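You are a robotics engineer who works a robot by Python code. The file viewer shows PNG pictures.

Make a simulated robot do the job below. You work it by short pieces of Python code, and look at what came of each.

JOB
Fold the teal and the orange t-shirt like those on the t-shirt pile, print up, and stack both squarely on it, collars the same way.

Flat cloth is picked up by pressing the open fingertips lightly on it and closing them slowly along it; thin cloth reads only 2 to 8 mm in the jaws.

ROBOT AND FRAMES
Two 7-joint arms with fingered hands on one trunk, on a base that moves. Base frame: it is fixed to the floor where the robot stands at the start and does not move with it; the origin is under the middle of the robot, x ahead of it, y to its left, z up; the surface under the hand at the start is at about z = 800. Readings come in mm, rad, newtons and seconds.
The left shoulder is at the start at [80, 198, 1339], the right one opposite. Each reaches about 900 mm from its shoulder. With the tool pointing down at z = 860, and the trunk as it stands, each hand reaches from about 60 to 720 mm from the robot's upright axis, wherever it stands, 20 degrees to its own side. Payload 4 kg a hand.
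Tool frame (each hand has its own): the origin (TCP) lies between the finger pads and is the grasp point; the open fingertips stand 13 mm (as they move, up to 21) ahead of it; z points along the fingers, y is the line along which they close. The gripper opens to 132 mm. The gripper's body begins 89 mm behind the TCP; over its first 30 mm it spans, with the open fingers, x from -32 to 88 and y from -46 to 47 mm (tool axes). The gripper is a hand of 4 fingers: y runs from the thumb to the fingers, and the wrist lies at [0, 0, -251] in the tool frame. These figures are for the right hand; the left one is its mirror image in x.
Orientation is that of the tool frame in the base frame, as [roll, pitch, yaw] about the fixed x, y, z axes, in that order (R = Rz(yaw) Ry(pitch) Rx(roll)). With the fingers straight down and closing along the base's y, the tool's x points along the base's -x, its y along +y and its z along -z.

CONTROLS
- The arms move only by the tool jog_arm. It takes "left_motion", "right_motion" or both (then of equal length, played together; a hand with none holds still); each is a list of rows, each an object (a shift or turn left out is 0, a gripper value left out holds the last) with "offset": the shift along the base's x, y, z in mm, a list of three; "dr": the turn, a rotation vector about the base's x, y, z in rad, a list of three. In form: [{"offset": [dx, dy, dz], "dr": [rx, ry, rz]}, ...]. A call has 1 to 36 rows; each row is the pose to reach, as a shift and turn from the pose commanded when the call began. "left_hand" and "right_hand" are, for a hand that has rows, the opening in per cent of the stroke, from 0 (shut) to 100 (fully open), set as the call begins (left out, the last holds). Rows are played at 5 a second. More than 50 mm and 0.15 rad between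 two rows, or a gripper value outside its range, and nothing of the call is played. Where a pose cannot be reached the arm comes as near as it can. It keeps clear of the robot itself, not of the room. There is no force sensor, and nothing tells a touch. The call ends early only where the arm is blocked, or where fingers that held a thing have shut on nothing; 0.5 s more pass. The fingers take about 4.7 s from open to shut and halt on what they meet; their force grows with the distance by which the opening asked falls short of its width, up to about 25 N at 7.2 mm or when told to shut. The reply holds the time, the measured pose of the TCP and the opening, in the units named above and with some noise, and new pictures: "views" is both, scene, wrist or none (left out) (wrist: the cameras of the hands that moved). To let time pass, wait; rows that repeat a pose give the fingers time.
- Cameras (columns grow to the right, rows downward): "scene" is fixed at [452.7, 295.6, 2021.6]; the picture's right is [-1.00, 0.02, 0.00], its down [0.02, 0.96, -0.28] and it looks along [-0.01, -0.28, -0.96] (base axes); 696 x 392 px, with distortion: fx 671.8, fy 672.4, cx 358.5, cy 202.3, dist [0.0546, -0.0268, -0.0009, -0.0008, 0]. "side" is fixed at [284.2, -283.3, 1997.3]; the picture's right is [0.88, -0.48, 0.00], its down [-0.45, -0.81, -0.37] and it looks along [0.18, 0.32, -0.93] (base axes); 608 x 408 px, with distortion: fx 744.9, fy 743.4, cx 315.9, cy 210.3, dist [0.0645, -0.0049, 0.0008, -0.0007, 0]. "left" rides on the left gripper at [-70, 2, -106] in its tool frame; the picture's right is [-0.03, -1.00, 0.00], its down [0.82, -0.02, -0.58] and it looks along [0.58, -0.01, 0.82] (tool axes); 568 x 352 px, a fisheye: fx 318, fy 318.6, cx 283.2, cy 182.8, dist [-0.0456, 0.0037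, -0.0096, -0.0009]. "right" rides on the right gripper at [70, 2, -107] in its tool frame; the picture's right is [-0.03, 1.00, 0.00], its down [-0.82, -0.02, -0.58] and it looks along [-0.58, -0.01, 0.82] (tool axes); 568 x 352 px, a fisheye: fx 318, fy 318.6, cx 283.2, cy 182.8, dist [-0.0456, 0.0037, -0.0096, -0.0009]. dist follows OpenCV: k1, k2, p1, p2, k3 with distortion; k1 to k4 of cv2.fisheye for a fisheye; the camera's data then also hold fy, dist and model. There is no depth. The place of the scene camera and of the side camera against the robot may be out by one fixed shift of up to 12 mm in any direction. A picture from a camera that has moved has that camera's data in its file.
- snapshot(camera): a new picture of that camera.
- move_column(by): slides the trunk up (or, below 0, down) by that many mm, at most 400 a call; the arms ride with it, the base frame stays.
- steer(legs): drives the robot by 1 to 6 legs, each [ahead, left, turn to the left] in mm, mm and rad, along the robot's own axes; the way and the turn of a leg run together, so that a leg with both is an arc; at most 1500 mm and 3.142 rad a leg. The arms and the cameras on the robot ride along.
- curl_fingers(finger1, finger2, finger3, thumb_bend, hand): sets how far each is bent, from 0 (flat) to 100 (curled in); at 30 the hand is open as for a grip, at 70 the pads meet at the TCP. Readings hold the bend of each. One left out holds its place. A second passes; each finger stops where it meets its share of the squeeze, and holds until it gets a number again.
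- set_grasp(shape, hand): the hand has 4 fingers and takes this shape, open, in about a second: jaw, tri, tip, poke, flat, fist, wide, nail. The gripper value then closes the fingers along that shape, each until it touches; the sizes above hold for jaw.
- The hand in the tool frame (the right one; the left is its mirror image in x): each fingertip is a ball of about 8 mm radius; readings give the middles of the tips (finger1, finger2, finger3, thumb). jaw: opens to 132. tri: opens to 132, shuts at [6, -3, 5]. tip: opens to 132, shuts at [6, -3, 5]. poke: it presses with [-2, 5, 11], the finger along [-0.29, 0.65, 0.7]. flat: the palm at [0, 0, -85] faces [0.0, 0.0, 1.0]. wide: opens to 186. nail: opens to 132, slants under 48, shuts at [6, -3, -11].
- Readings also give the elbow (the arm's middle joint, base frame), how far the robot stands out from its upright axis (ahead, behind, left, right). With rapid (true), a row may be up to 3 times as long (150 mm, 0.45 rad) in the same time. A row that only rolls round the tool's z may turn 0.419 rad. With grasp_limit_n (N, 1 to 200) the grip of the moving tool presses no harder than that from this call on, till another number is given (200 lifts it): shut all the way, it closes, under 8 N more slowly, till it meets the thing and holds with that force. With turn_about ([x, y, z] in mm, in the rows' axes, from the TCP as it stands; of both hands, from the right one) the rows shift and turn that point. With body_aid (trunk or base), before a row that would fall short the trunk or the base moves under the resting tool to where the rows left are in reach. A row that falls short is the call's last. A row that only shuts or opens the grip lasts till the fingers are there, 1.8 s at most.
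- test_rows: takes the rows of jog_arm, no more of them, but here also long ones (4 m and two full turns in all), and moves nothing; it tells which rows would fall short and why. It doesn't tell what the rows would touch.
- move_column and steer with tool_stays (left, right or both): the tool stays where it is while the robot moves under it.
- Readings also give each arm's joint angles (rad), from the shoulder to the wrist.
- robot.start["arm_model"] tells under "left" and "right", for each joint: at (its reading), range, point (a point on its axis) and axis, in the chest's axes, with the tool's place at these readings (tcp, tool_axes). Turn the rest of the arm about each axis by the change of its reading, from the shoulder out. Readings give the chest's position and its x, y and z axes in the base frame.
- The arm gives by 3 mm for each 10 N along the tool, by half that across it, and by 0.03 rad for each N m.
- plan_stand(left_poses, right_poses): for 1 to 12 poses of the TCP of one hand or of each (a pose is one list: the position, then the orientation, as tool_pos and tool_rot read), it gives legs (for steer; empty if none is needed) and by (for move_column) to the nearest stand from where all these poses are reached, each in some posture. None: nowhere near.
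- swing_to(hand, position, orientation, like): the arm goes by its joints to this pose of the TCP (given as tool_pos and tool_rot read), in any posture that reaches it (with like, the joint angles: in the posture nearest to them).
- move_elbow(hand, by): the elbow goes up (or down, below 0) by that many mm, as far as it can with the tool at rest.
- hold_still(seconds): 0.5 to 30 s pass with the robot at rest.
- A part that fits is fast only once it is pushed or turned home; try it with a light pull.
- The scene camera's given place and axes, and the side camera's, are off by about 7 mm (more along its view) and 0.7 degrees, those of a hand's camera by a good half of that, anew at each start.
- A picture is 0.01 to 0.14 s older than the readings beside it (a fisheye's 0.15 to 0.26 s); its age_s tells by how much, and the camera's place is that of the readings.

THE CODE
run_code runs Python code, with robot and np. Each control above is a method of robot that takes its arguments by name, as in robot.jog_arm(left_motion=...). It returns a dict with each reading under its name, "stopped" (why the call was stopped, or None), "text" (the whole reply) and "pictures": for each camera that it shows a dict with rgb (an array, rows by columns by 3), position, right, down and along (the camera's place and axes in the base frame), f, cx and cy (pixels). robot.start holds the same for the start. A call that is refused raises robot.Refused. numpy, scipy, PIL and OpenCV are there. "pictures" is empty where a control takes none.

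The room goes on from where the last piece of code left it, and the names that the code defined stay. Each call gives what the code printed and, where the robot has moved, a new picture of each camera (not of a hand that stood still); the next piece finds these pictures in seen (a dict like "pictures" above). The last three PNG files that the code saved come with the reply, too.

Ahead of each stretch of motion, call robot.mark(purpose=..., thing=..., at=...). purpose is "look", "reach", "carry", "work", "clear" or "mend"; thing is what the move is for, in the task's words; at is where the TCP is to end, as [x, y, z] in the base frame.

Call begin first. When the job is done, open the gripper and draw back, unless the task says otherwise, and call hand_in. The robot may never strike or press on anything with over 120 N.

Request:
begin()

```text
The code runs in /workdir/runs/start0.
time_s: 0.0
left_tool_pos: [304.7, 90.0, 999.3]
left_tool_rot: [-3.142, 0.0, -3.142]
left_finger_gap: 131.9
left_shape: jaw
left_bend: [30.0, 30.0, 30.0, 30.0]
left_fingertips: [[-18.1, 74.3, 4.8], [18.1, 74.0, 5.7], [18.9, -74.1, 4.8], [-17.9, -74.2, 4.7]]
left_joint angles: [-0.447, -1.143, 1.66, 1.538, 1.873, 2.833, -2.393]
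left_elbow: [45.0, 214.0, 1141.0]
right_tool_pos: [346.0, -176.2, 998.7]
right_tool_rot: [3.14, 0.002, 3.14]
right_finger_gap: 131.9
right_shape: jaw
right_bend: [30.0, 30.0, 30.0, 30.0]
right_fingertips: [[18.7, 74.4, 4.7], [-18.0, 74.2, 4.5], [-17.5, -73.9, 4.6], [18.1, -74.1, 4.8]]
right_joint angles: [-0.079, -1.051, 1.66, 1.454, 1.848, 2.861, 0.358]
right_elbow: [60.0, -199.0, 1138.0]
trunk travel left (down, up): [-748.0, 92.0]
robot x, y, heading: [0.3, -1.0, 0.004]
stands out: [400.0, 280.0, 340.0, 280.0]
chest position: [0.8, -0.1, 1338.8]
chest axes: [[1.0, 0.0, -0.0006], [0.0, 1.0, 0.0001], [0.0006, -0.0001, 1.0]]
at 0 s; pictures: scene, right, left, side
```

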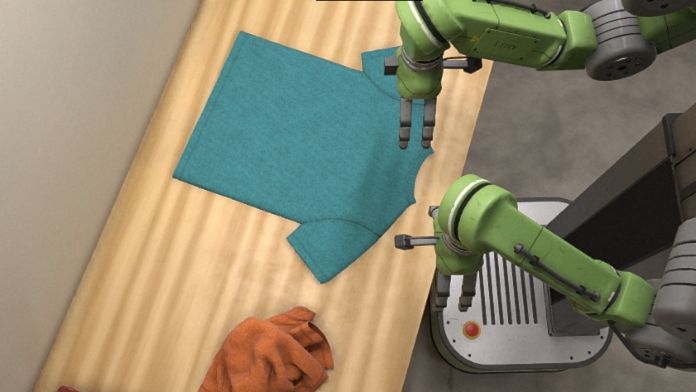

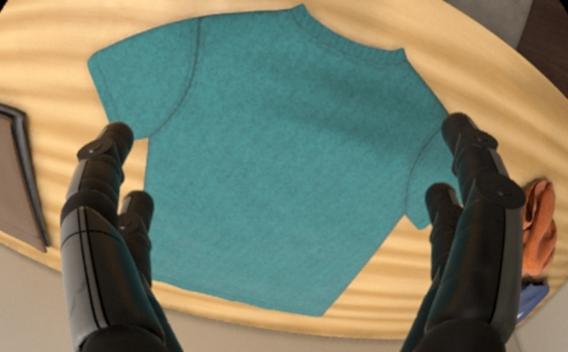

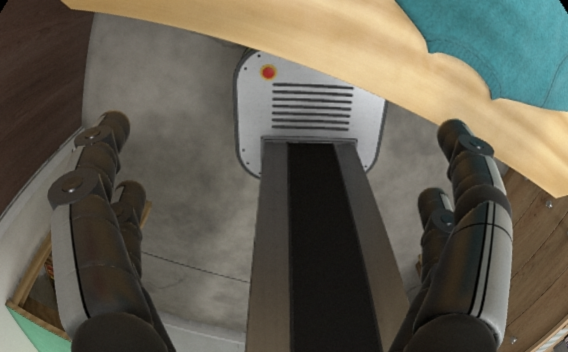

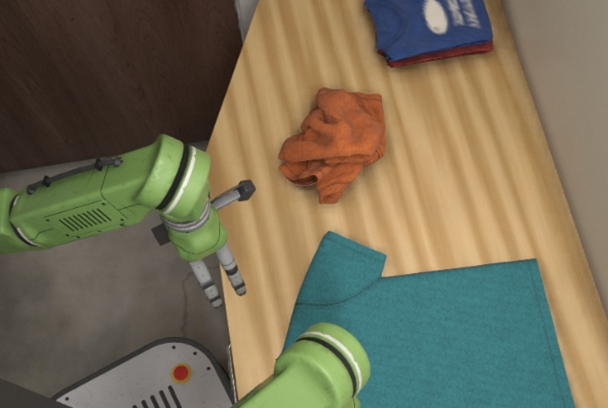

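```python
import numpy as np, cv2, json
from PIL import Image
print(robot.start.keys())
for k,v in robot.start['pictures'].items():
    print(k,{a:(b if a!='rgb' else b.shape) for a,b in v.items()})
print(json.dumps(robot.start['arm_model'],default=lambda o:np.array(o).tolist()))
print([m for m in dir(robot) if not m.startswith('_')])
```

```text
dict_keys(['stopped', 'text', 'time_s', 'left_tool_pos', 'left_tool_rot', 'left_finger_gap', 'left_shape', 'left_bend', 'left_fingertips', 'left_joint angles', 'left_elbow', 'right_tool_pos', 'right_tool_rot', 'right_finger_gap', 'right_shape', 'right_bend', 'right_fingertips', 'right_joint angles', 'right_elbow', 'trunk travel left (down, up)', 'robot x, y, heading', 'stands out', 'chest position', 'chest axes', 'pictures', 'arm_model'])
scene {'position': array([ 452.7,  295.6, 2021.6]), 'right': array([-0.9997,  0.0244,  0.    ]), 'down': array([ 0.0235,  0.961 , -0.2754]), 'along': array([-0.0067, -0.2753, -0.9613]), 'f': 671.8, 'cx': 358.5, 'cy': 202.3, 'fy': 672.4, 'dist': array([ 0.0546, -0.0268, -0.0009, -0.0008,  0.    ]), 'model': 'radial', 'age_s': 0.102, 'rgb': (392, 696, 3)}
right {'position': array([ 275.1, -174.6, 1105.7]), 'right': array([0.0253, 0.9996, 0.0019]), 'down': array([ 0.8154, -0.0217,  0.5785]), 'along': array([ 0.5784, -0.0131, -0.8156]), 'f': 318.0, 'cx': 283.2, 'cy': 182.8, 'fy': 318.6, 'dist': array([-0.0456,  0.0037, -0.0096, -0.0009]), 'model': 'fisheye', 'age_s': 0.166, 'rgb': (352, 568, 3)}
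left {'position': array([ 373.5,   92.4, 1105.7]), 'right': array([ 2.690e-02, -9.997e-01, -3.000e-04]), 'down': array([-0.8159, -0.0221,  0.5777]), 'along': array([-0.5775, -0.0153, -0.8163]), 'f': 318.0, 'cx': 283.2, 'cy': 182.8, 'fy': 318.6, 'dist': array([-0.0456,  0.0037, -0.0096, -0.0009]), 'model': 'fisheye', 'age_s': 0.162, 'rgb': (352, 568, 3)}
side {'position': array([ 284.2, -283.3, 1997.3]), 'right': array([ 0.8752, -0.4838,  0.    ]), 'down': array([-0.4498, -0.8137, -0.3682]), 'along': array([ 0.1781,  0.3222, -0.9298]), 'f': 744.9, 'cx': 315.9, 'cy': 210.3, 'fy': 743.4, 'dist': array([ 0.0645, -0.0049,  0.0008, -0.0007,  0.    ]), 'model': 'radial', 'age_s': 0.104, 'rgb': (408, 608, 3)}
{"left": {"at": [-0.44698, -1.14302, 1.65981, 1.53746, 1.87221, 2.83337, -2.39337], "range": [[-1.8675, 1.8675], [-1.15192, 2.16421], [-0.45379, 1.65806], [0.03491, 2.56563], [-2.86234, 2.86234], [-2.86234, 2.86234], [-3.00197, 3.00197]], "point": [[79.2, 197.6, 100.2], [79.2, 197.6, 0.2], [-58.5, 263.7, -69.6], [44.6, 214.3, -197.7], [137.7, 169.7, -184.2], [303.3, 90.3, -87.7], [303.4, 90.2, -157.7]], "axis": [[-0.0006, 0.0001, 1.0], [-0.4322, -0.9018, -0.0002], [-0.4322, -0.9018, -0.0002], [-0.4322, -0.9018, -0.0002], [-0.7982, 0.3826, -0.4652], [-0.6351, 0.5893, 0.4993], [-0.0009, 0.0005, 1.0]], "slides": [false, false, false, false, false, false, false], "tcp": [303.5, 90.2, -339.0], "tool_axes": [[-1.0, 0.0, -0.0009], [-0.0001, 1.0, -0.0005], [0.0009, -0.0005, -1.0]]}, "right": {"at": [-0.07924, -1.05086, 1.65946, 1.45334, 1.84813, 2.86025, 0.35744], "range": [[-1.8675, 1.8675], [-1.15192, 2.16421], [-0.45379, 1.65806], [0.03491, 2.56563], [-2.86234, 2.86234], [-2.86234, 2.86234], [-3.00197, 3.00197]], "point": [[79.2, -197.4, 100.2], [79.2, -197.4, 0.2], [-66.0, -209.0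, -83.3], [59.2, -199.0, -200.4], [162.0, -190.9, -186.1], [344.3, -176.4, -88.1], [344.5, -176.3, -158.1]], "axis": [[0.0006, -0.0001, -1.0], [0.0792, -0.9969, 0.0001], [0.0792, -0.9969, 0.0001], [0.0792, -0.9969, 0.0001], [0.8787, 0.0698, 0.4722], [0.8128, 0.3023, -0.498], [0.0022, 0.0013, -1.0]], "slides": [false, false, false, false, false, false, false], "tcp": [344.9, -176.1, -339.4], "tool_axes": [[-1.0, 0.0015, -0.0022], [0.0016, 1.0, 0.0013], [0.0022, 0.0013, -1.0]]}}
['Refused', 'start']
at 0 s; pictures: none, as the robot has not moved
```

```python
def proj(cam,P):
    P=np.asarray(P,float); sh=P.shape[:-1]
    d=P.reshape(-1,3)-np.array(cam['position'])
    X=d@np.array(cam['right']); Y=d@np.array(cam['down']); Z=d@np.array(cam['along'])
    k=np.array(cam['dist'])
    if cam['model']=='fisheye':
        r=np.hypot(X,Y); th=np.arctan2(r,Z)
        td=th*(1+k[0]*th**2+k[1]*th**4+k[2]*th**6+k[3]*th**8)
        s=td/np.maximum(r,1e-9); x=X*s; y=Y*s
        bad=th>1.35
    else:
        x0=X/Z;y0=Y/Z;r2=x0*x0+y0*y0
        rad=1+k[0]*r2+k[1]*r2**2+k[4]*r2**3
        x=x0*rad+2*k[2]*x0*y0+k[3]*(r2+2*x0*x0); y=y0*rad+k[2]*(r2+2*y0*y0)+2*k[3]*x0*y0
        bad=(Z<=0)|(r2>1.0)
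    u=cam['f']*x+cam['cx']; v=cam['fy']*y+cam['cy']
    u[bad]=-1e4; v[bad]=-1e4
    return np.stack([u,v],-1).reshape(sh+(2,))
def ray(cam,u,v):
    K=np.array([[cam['f'],0,cam['cx']],[0,cam['fy'],cam['cy']],[0,0,1]])
    p=np.array([[[u,v]]],float)
    if cam['model']=='fisheye':
        xd=(u-cam['cx'])/cam['f']; yd=(v-cam['cy'])/cam['fy']; td=np.hypot(xd,yd); k=cam['dist']; th=td
        for _ in range(30): th=td/(1+k[0]*th**2+k[1]*th**4+k[2]*th**6+k[3]*th**8)
        s=np.sin(th)/max(td,1e-9); x,y,z=xd*s,yd*s,np.cos(th)
    else:
        x,y=cv2.undistortPoints(p,K,np.array(cam['dist']))[0,0]; z=1
    d=x*np.array(cam['right'])+y*np.array(cam['down'])+z*np.array(cam['along'])
    return d/np.linalg.norm(d)
def px2w(cam,u,v,z=800):
    d=ray(cam,u,v); p=np.array(cam['position']); return p+d*(z-p[2])/d[2]
def top(cam,x0,x1,y0,y1,z=800,s=1.0,grid=100):
    # picture: up=+x, left=+y
    xs=np.arange(x1,x0,-1/s); ys=np.arange(y1,y0,-1/s)
    X,Y=np.meshgrid(xs,ys,indexing='ij')
    uv=proj(cam,np.stack([X,Y,np.full_like(X,z)],-1)).astype(np.float32)
    im=cv2.remap(np.ascontiguousarray(cam['rgb']),uv[...,0],uv[...,1],cv2.INTER_CUBIC)
    if grid:
        ov=im.copy()
        for x in range(int(np.ceil(x0/grid))*grid,int(x1)+1,grid):
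            r=int((x1-x)*s); cv2.line(ov,(0,r),(im.shape[1],r),(255,255,255),1)
        for y in range(int(np.ceil(y0/grid))*grid,int(y1)+1,grid):
            c=int((y1-y)*s); cv2.line(ov,(c,0),(c,im.shape[0]),(255,255,255),1)
        im=cv2.addWeighted(im,0.75,ov,0.25,0)
        for x in range(int(np.ceil(x0/grid))*grid,int(x1)+1,grid):
            r=int((x1-x)*s); cv2.putText(im,str(x),(2,r-2),0,0.4,(255,255,0),1)
        for y in range(int(np.ceil(y0/grid))*grid,int(y1)+1,grid):
            c=int((y1-y)*s); cv2.putText(im,str(y),(c+2,12),0,0.4,(255,255,0),1)
    return im
def save(im,n): Image.fromarray(im).save(n)
P0=robot.start['pictures']
save(top(P0['scene'],0,1200,-800,800,s=0.8),'a.png')
save(top(P0['side'],0,1200,-800,800,s=0.8),'b.png')
save(top(P0['right'],0,1200,-1000,800,s=0.7),'c.png')
```

```text
at 0 s; pictures: a.png, b.png, c.png
```

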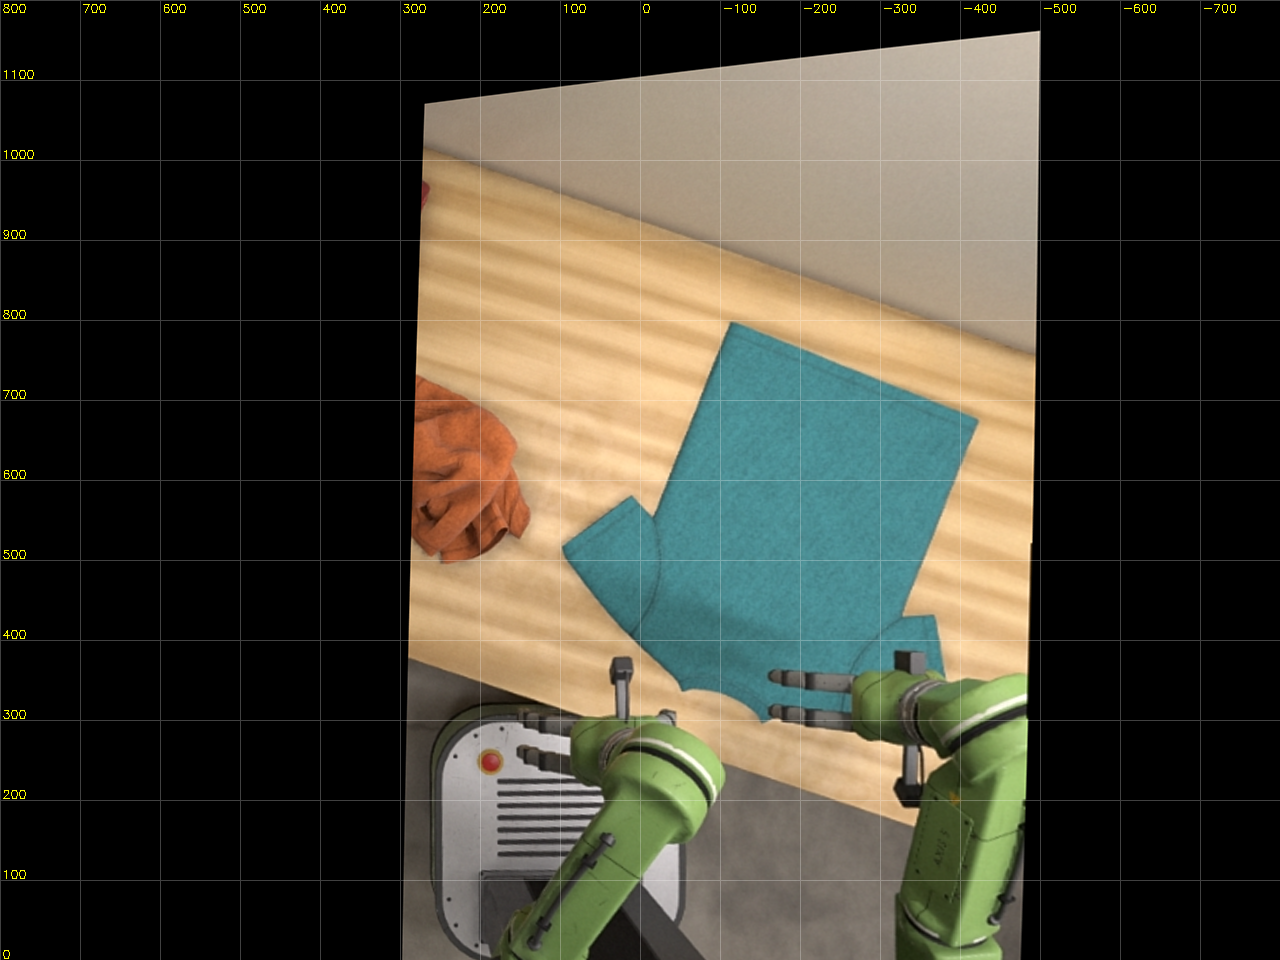

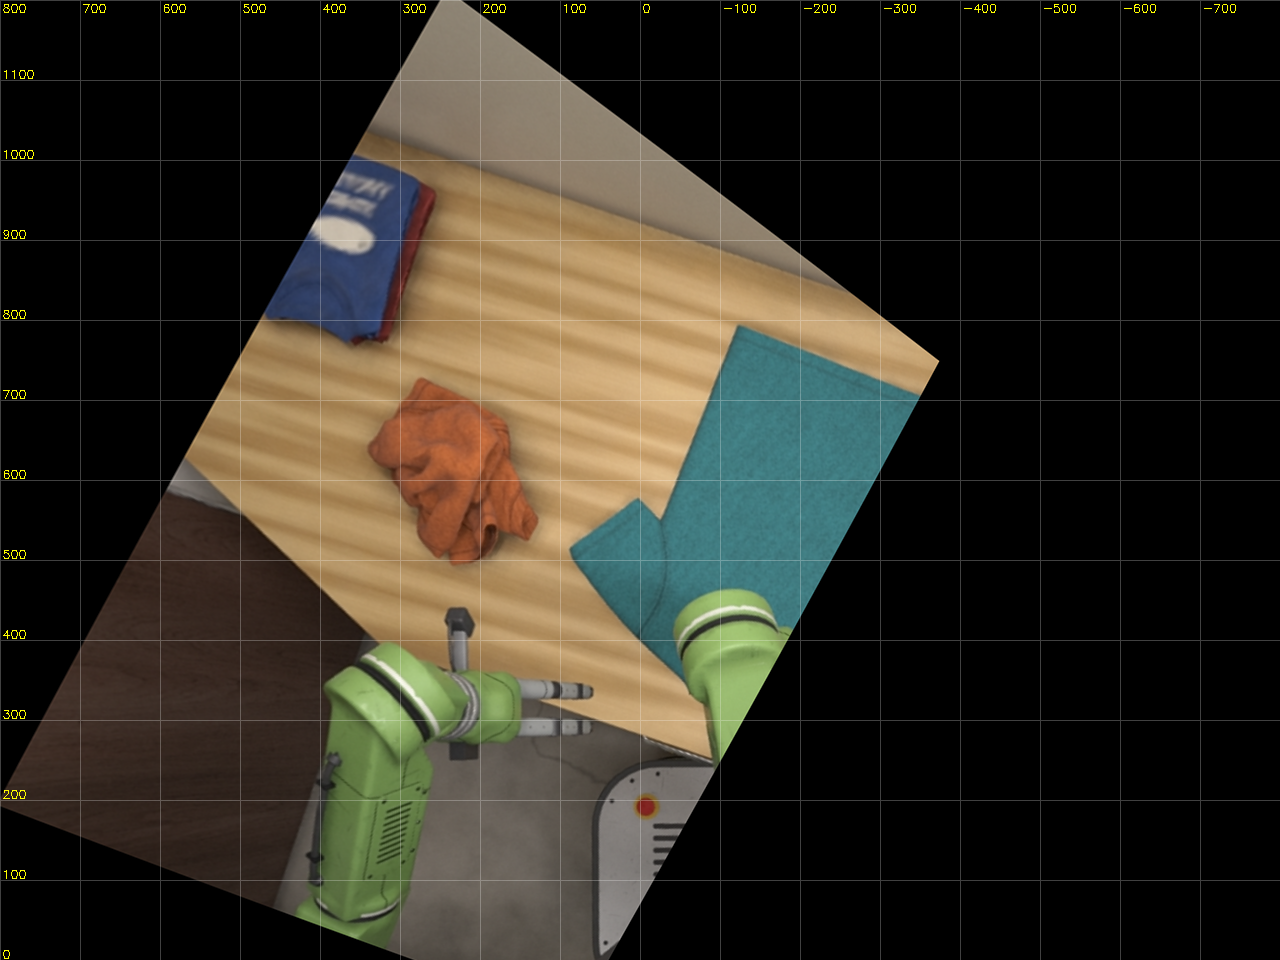

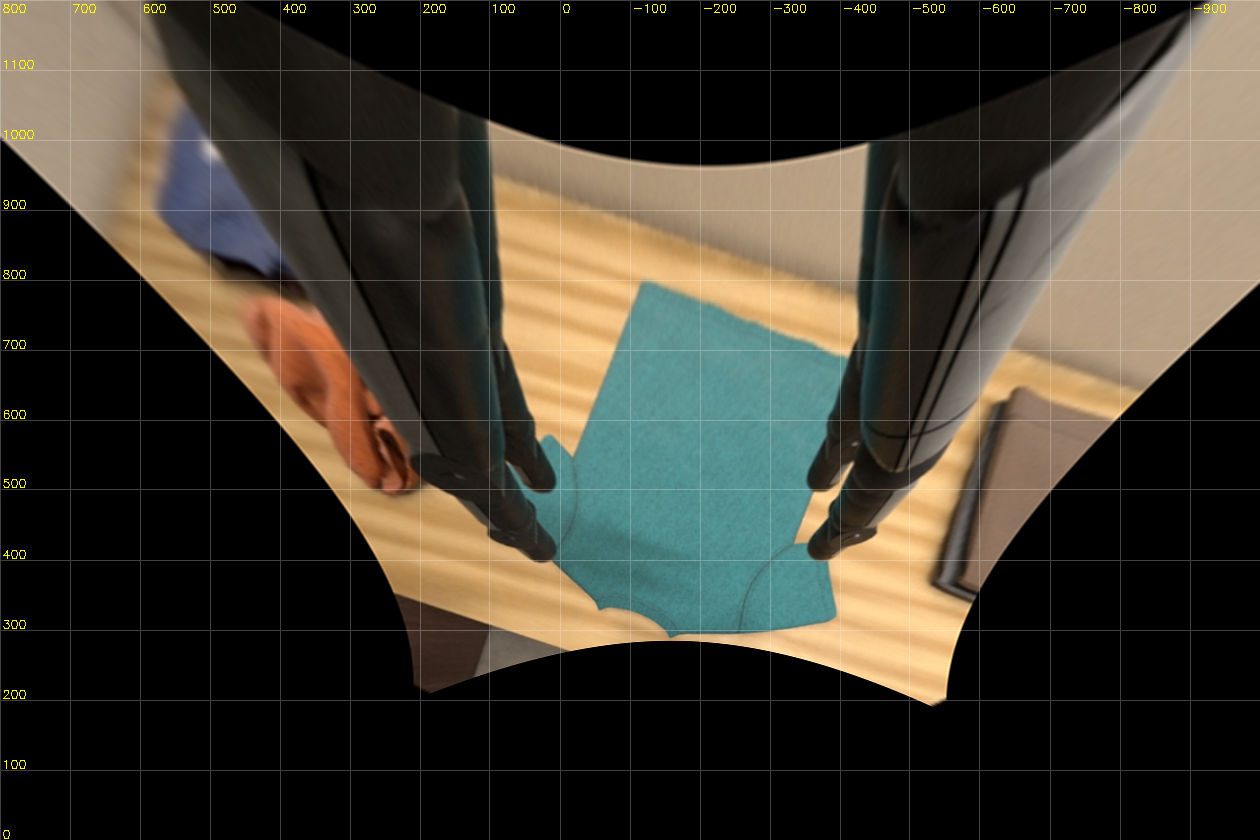

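```python
A=np.radians(18.55)
U=np.array([np.cos(A),-np.sin(A),0]); V=np.array([np.sin(A),np.cos(A),0]); Zv=np.array([0,0,1.])
def T2B(p): p=np.asarray(p,float); return p[...,0:1]*U+p[...,1:2]*V+p[...,2:3]*Zv
def B2T(p): p=np.asarray(p,float); return np.stack([p@U,p@V,p[...,2]],-1)
def px2t(cam,u,v,z=800): return B2T(px2w(cam,u,v,z))
def topT(cam,x0,x1,y0,y1,z=800,s=1.0,grid=100):
    xs=np.arange(x1,x0,-1/s); ys=np.arange(y1,y0,-1/s)
    X,Y=np.meshgrid(xs,ys,indexing='ij')
    uv=proj(cam,T2B(np.stack([X,Y,np.full_like(X,z)],-1))).astype(np.float32)
    im=cv2.remap(np.ascontiguousarray(cam['rgb']),uv[...,0],uv[...,1],cv2.INTER_CUBIC)
    if grid:
        ov=im.copy()
        for x in range(int(np.ceil(x0/grid))*grid,int(x1)+1,grid):
            r=int((x1-x)*s); cv2.line(ov,(0,r),(im.shape[1],r),(255,255,255),1)
        for y in range(int(np.ceil(y0/grid))*grid,int(y1)+1,grid):
            c=int((y1-y)*s); cv2.line(ov,(c,0),(c,im.shape[0]),(255,255,255),1)
        im=cv2.addWeighted(im,0.75,ov,0.25,0)
        for x in range(int(np.ceil(x0/grid))*grid,int(x1)+1,grid):
            r=int((x1-x)*s); cv2.putText(im,str(x),(2,r-2),0,0.4,(255,255,0),1)
        for y in range(int(np.ceil(y0/grid))*grid,int(y1)+1,grid):
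            c=int((y1-y)*s); cv2.putText(im,str(y),(c+2,12),0,0.4,(255,255,0),1)
    return im
def snap(name,n=4):
    ims=[]
    for i in range(n):
        r=robot.snapshot(camera=name); c=r['pictures'][name]; ims.append(c['rgb'].astype(float))
    c=dict(c); c['rgb']=np.clip(np.mean(ims,0)+.5,0,255).astype(np.uint8); return c
def crop(cam,u0,u1,v0,v1,k=4):
    return cv2.resize(cam['rgb'][v0:v1,u0:u1],None,fx=k,fy=k,interpolation=cv2.INTER_CUBIC)
S0={n:snap(n) for n in ['scene','side','right','left']}
a=topT(S0['scene'],150,950,-550,900,s=1); b=topT(S0['side'],150,950,-550,900,s=1)
save(a,'a.png'); save(b,'b.png')
save(np.vstack([crop(S0['side'],340,520,0,90,6),crop(S0['side'],245,425,75,215,6)]),'c.png')
```

```text
at 0 s; pictures: a.png, b.png, c.png
```

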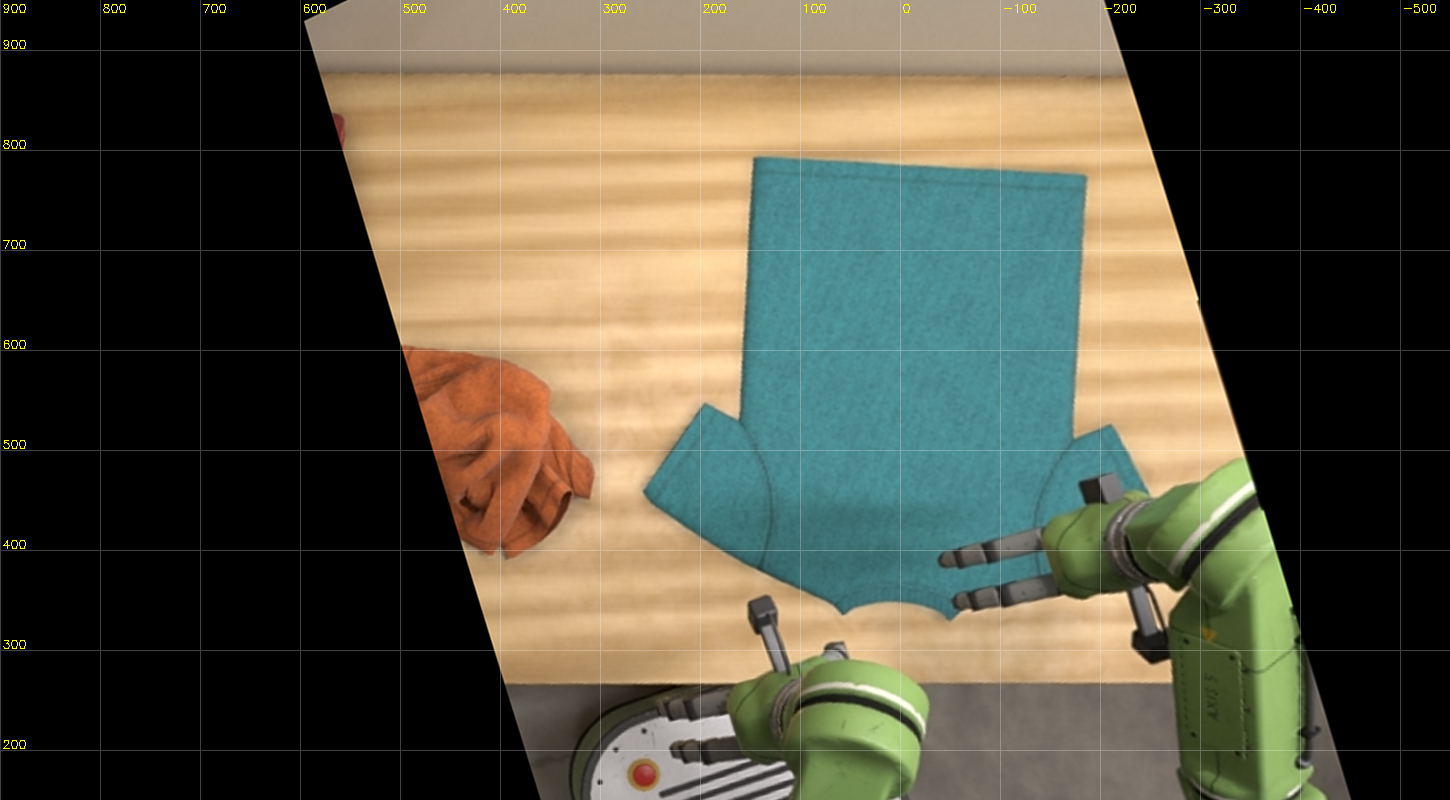

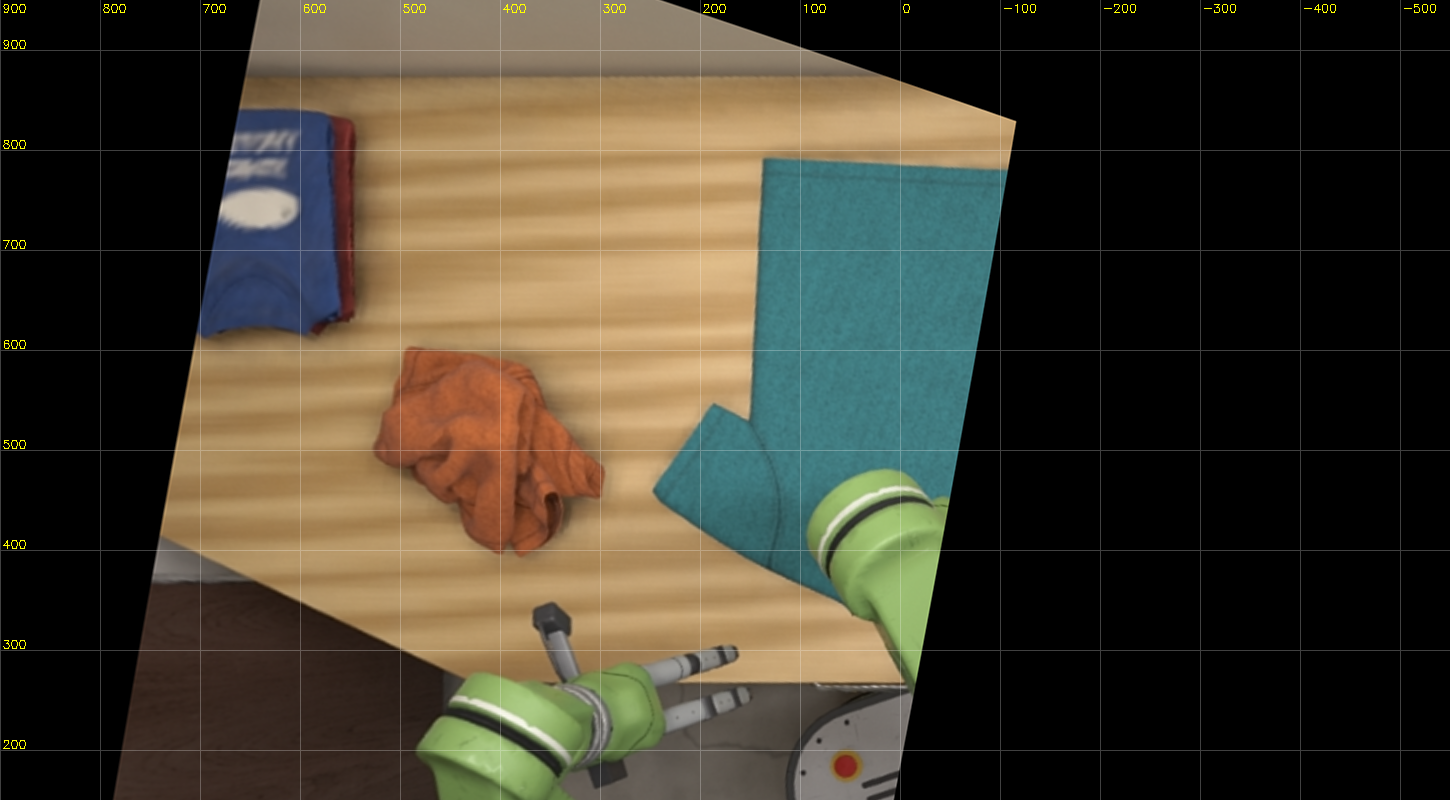

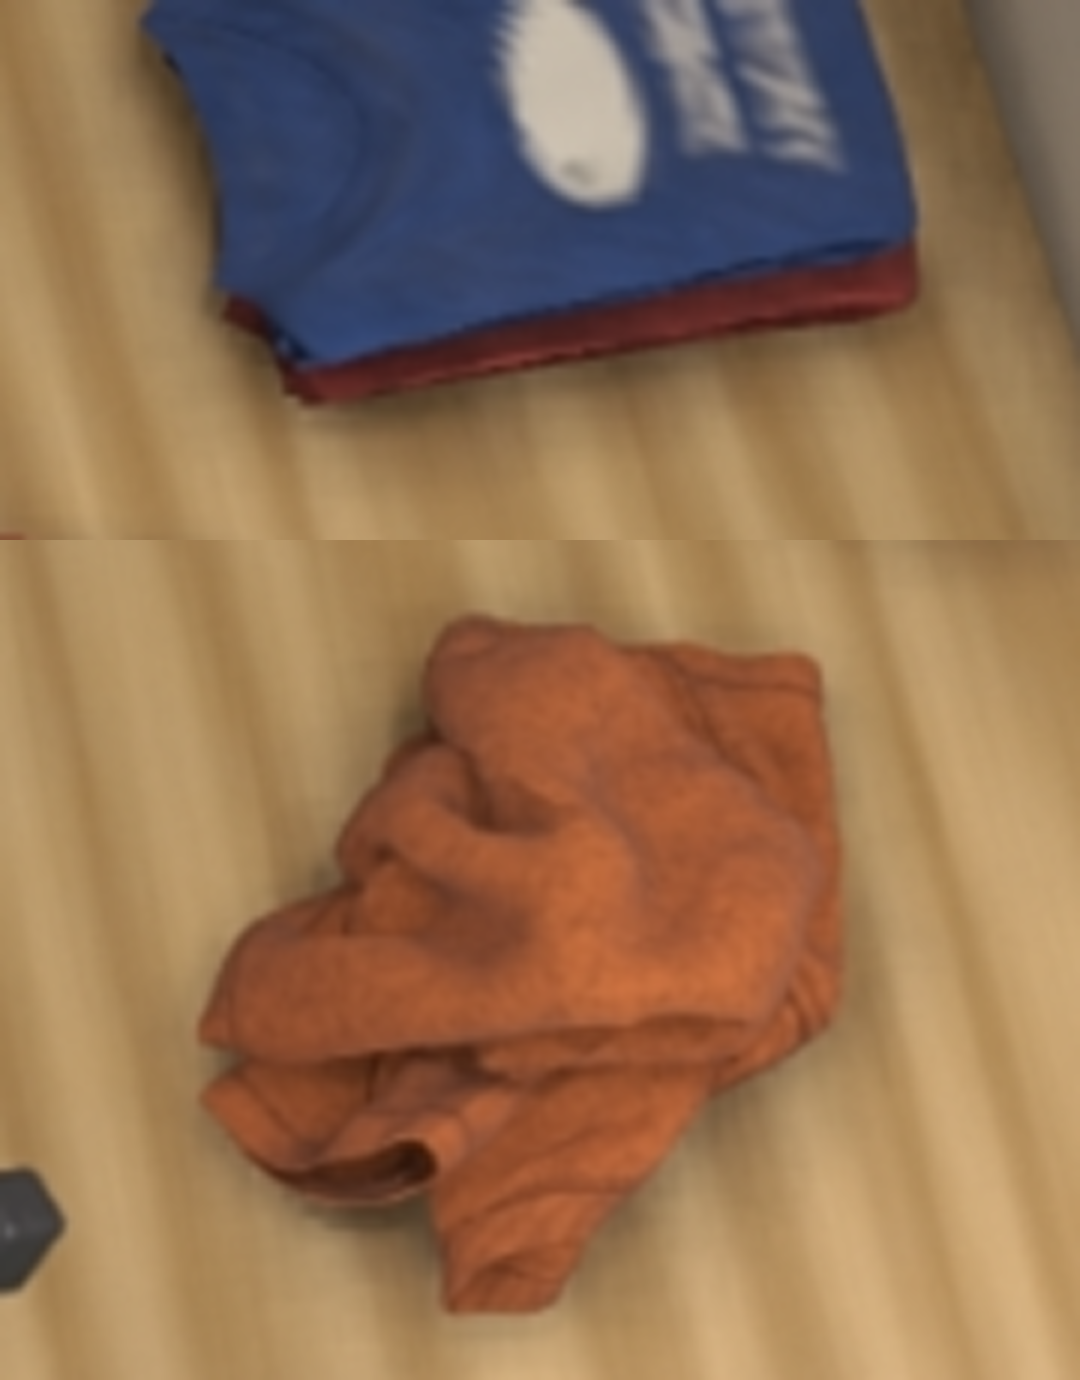

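```python
def tri(obs):
    Am=np.zeros((3,3)); b=np.zeros(3)
    for cam,u,v in obs:
        d=ray(cam,u,v); M=np.eye(3)-np.outer(d,d); Am+=M; b+=M@np.array(cam['position'])
    p=np.linalg.solve(Am,b)
    return p,[np.round(proj(c,p)-[u,v],1) for c,u,v in obs]
print('button',tri([(S0['scene'],472,330),(S0['side'],181,374),(S0['left'],268,72)]))
print('hemL',tri([(S0['scene'],173.5,177),(S0['side'],536,259),(S0['right'],322,316)]))
print('sleeve',tri([(S0['scene'],322,284),(S0['side'],329,231)]))
print('neckL',tri([(S0['scene'],415,203),(S0['right'],403,48),(S0['left'],430,53)]))
print('neckR',tri([(S0['scene'],433,152),(S0['right'],303,4),(S0['left'],493,100)]))
save(crop(S0['left'],0,568,0,352,2.5),'a.png'); save(crop(S0['right'],0,568,0,352,2.5),'b.png'); save(crop(S0['scene'],0,696,0,392,2),'c.png')
```

```text
button (array([141.27561622, 130.49699857, 211.8830141 ]), [array([ 2.3, -2.3]), array([-3. , -0.8]), array([-0.2, -4. ])])
hemL (array([ 795.99079892, -117.33280461,  798.47431591]), [array([-0.3, -2. ]), array([-1.5, -3.4]), array([-1.4, -1.3])])
sleeve (array([517.43627649,  94.95777423, 776.97435228]), [array([-0.9, -0.2]), array([-1. ,  0.3])])
neckL (array([330.94012239, -54.70898924, 802.19041431]), [array([ 3.4, -2.7]), array([0.9, 1.9]), array([-3.4, -5.4])])
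neckR (array([ 291.81492136, -154.1596098 ,  805.05393444]), [array([ 3.3, -2.2]), array([2.4, 2.3]), array([-1. , -4.1])])
at 0 s; pictures: a.png, b.png, c.png
```

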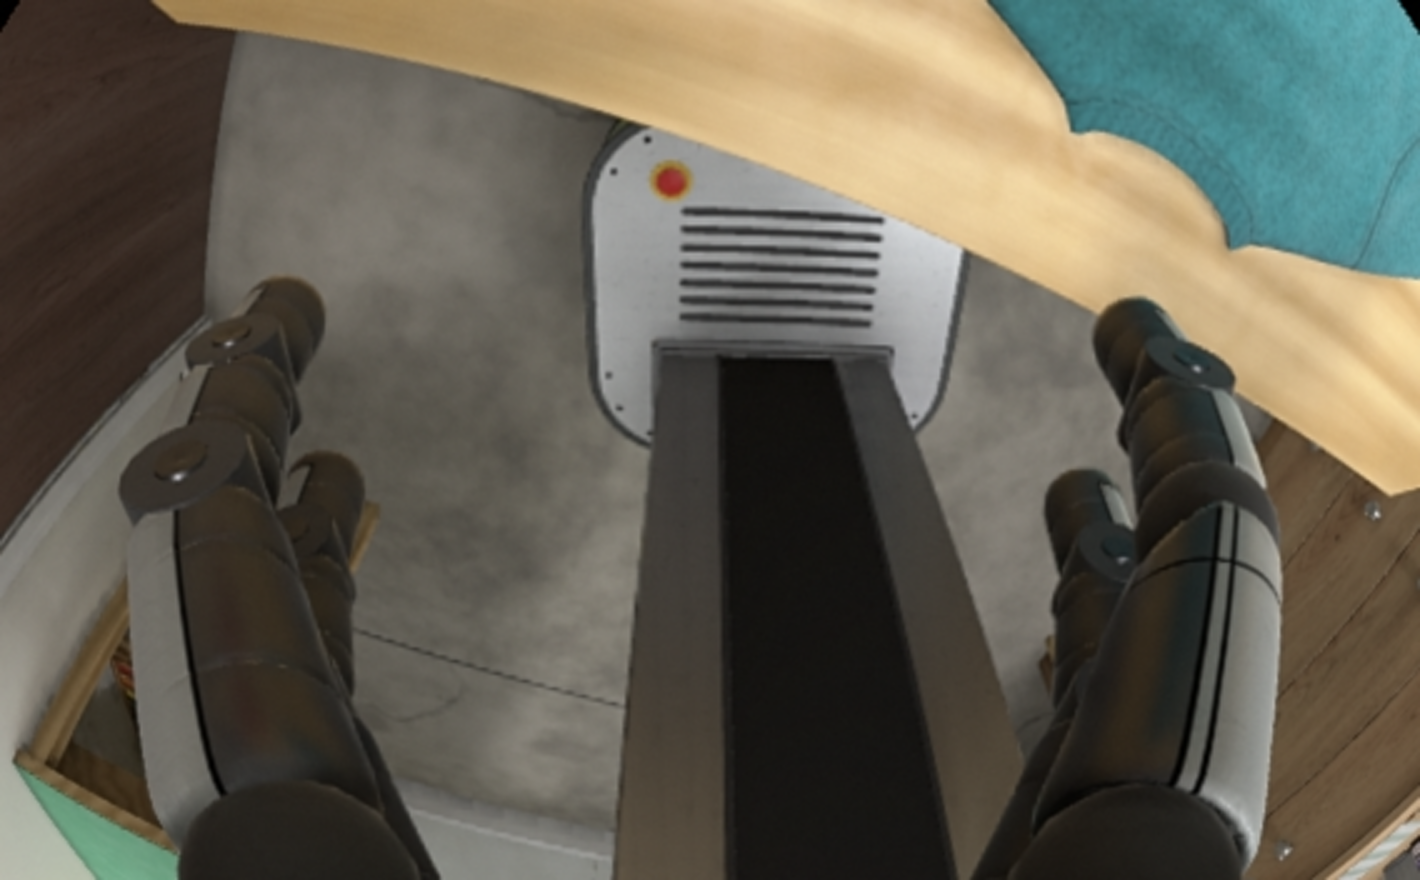

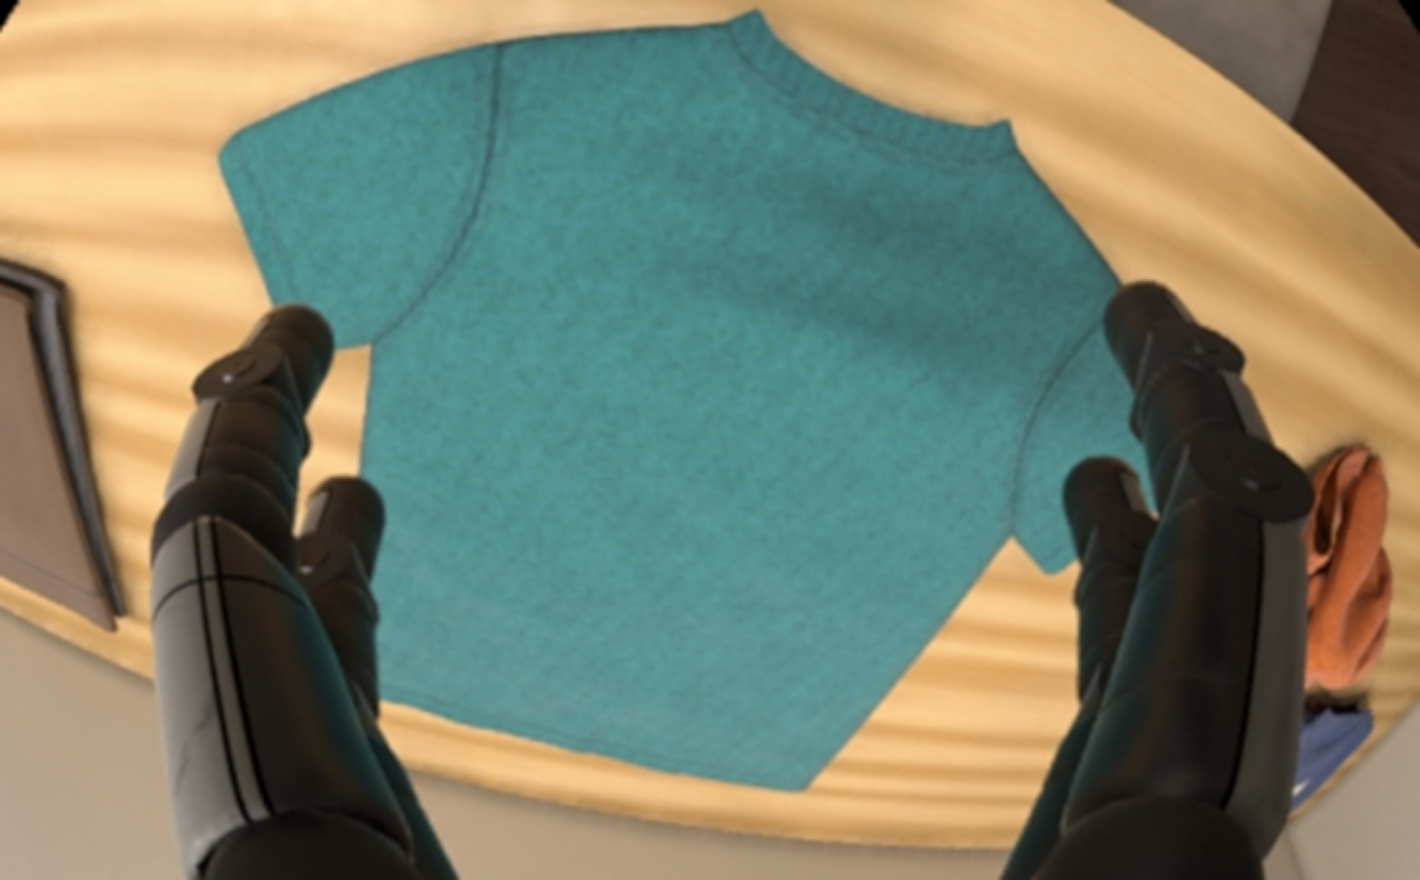

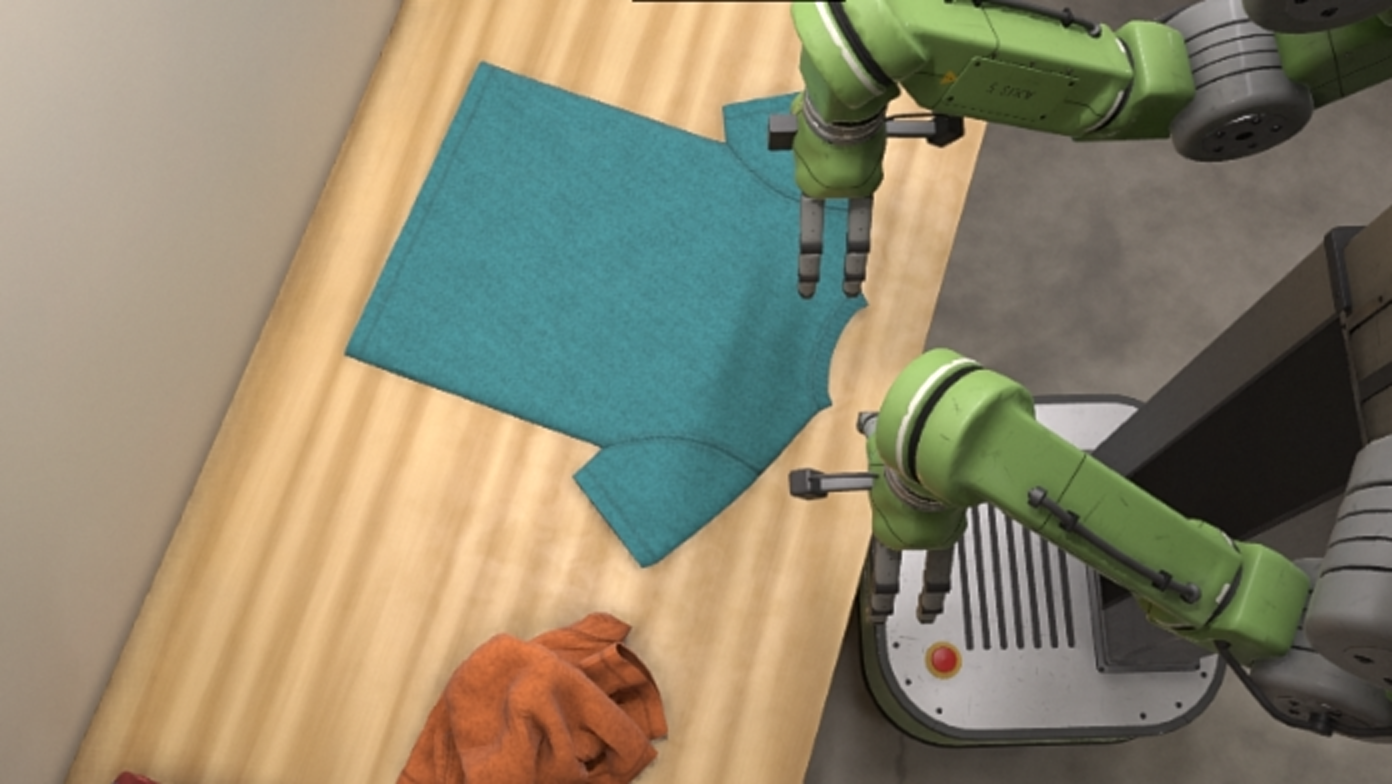

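```python
from scipy.spatial.transform import Rotation as Rot
from scipy.optimize import least_squares
save(np.hstack([top(S0['scene'],-400,400,-400,400,z=200,s=0.9),top(S0['side'],-400,400,-400,400,z=200,s=0.9)]),'a.png')
save(crop(S0['side'],190,290,310,408,8),'b.png')
AM=robot.start['arm_model']
def fk(side,q):
    m=AM[side]; R=np.eye(3); t=np.zeros(3); pts=[]
    for i in range(7):
        p=np.array(m['point'][i]); a=np.array(m['axis'][i]); a=a/np.linalg.norm(a)
        pts.append(R@p+t)
        Ri=Rot.from_rotvec(a*(q[i]-m['at'][i])).as_matrix()
        t=R@(p-Ri@p)+t; R=R@Ri
    return R@np.array(m['tcp'])+t, R@np.array(m['tool_axes']).T, np.array(pts)
for s in ['left','right']:
    print(fk(s,robot.start[s+'_joint angles'])[:2])
    print(fk(s,np.zeros(7)))
r=robot.test_rows(right_motion=[{'offset':[320,-220,-190]}])
print(r)
```

```text
(array([ 303.59757091,   90.03790948, -338.76359955]), array([[-9.99999272e-01,  1.03044614e-04,  1.49181173e-03],
       [ 2.01674250e-04,  9.99999380e-01, -1.22031150e-03],
       [-1.49205873e-03, -1.22006864e-03, -9.99998673e-01]]))
(array([  79.72064534,  197.78071428, -892.03082284]), array([[ 1.99367243e-05,  1.00000003e+00,  4.34044061e-04],
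       [ 1.00000040e+00,  8.05147980e-05, -3.59184661e-06],
       [-3.58319308e-06,  4.34133596e-04, -1.00000044e+00]]), array([[ 7.92000000e+01,  1.97600000e+02,  1.00200000e+02],
       [ 7.92015722e+01,  1.97573083e+02,  2.00003635e-01],
       [ 7.93492776e+01,  1.97642553e+02, -1.67736036e+02],
       [ 1.15453112e+02,  1.97618335e+02, -3.35593394e+02],
       [ 7.94213004e+01,  1.97629708e+02, -4.33270046e+02],
       [ 7.94984515e+01,  1.97647110e+02, -6.40730798e+02],
       [ 7.95513020e+01,  1.97718197e+02, -7.10730885e+02]]))
(array([ 345.03234651, -176.02501985, -339.02545153]), array([[-0.99999519,  0.00283318,  0.00304021],
       [ 0.00273603,  0.99999634,  0.00187782],
       [-0.00303702,  0.00188291, -0.99999688]]))
(array([  79.60105108, -197.55636984, -892.03368993]), array([[-2.31449029e-04,  1.00000192e+00,  6.24441107e-04],
       [ 1.00000351e+00,  1.28670356e-04, -1.28897480e-04],
       [-1.30992058e-04,  6.20903822e-04, -1.00000306e+00]]), array([[ 7.92000000e+01, -1.97400000e+02,  1.00200000e+02],
       [ 7.92009798e+01, -1.97395282e+02,  2.00000116e-01],
       [ 7.92993676e+01, -1.97459993e+02, -1.67698291e+02],
       [ 1.15400042e+02, -1.97402557e+02, -3.35579761e+02],
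       [ 7.93763433e+01, -1.97477446e+02, -4.33253849e+02],
       [ 7.94874001e+01, -1.97476522e+02, -6.40732831e+02],
       [ 7.95235279e+01, -1.97531799e+02, -7.10733157e+02]]))
{'stopped': None, 'text': 'right hand would fall short: row 1 (row 1: the arm is stretched; short by 31.0 mm and 0.0 rad; the last pose is in reach with the trunk moved by -100.0 mm; with body_aid the robot looks for a place from which the rows are in reach)\nright fingertips at the last pose, as now bent (base frame): [[648.0, -322.0, 804.0], [684.0, -322.0, 804.0], [683.0, -470.0, 804.0], [647.0, -470.0, 804.0]]', 'right hand would fall short': 'row 1 (row 1: the arm is stretched; short by 31.0 mm and 0.0 rad; the last pose is in reach with the trunk moved by -100.0 mm; with body_aid the robot looks for a place from which the rows are in reach)', 'right fingertips at the last pose, as now bent (base frame)': [[648.0, -322.0, 804.0], [684.0, -322.0, 804.0], [683.0, -470.0, 804.0], [647.0, -470.0, 804.0]], 'pictures': {}}
at 0 s; pictures: scene, side, a.png, b.png
```

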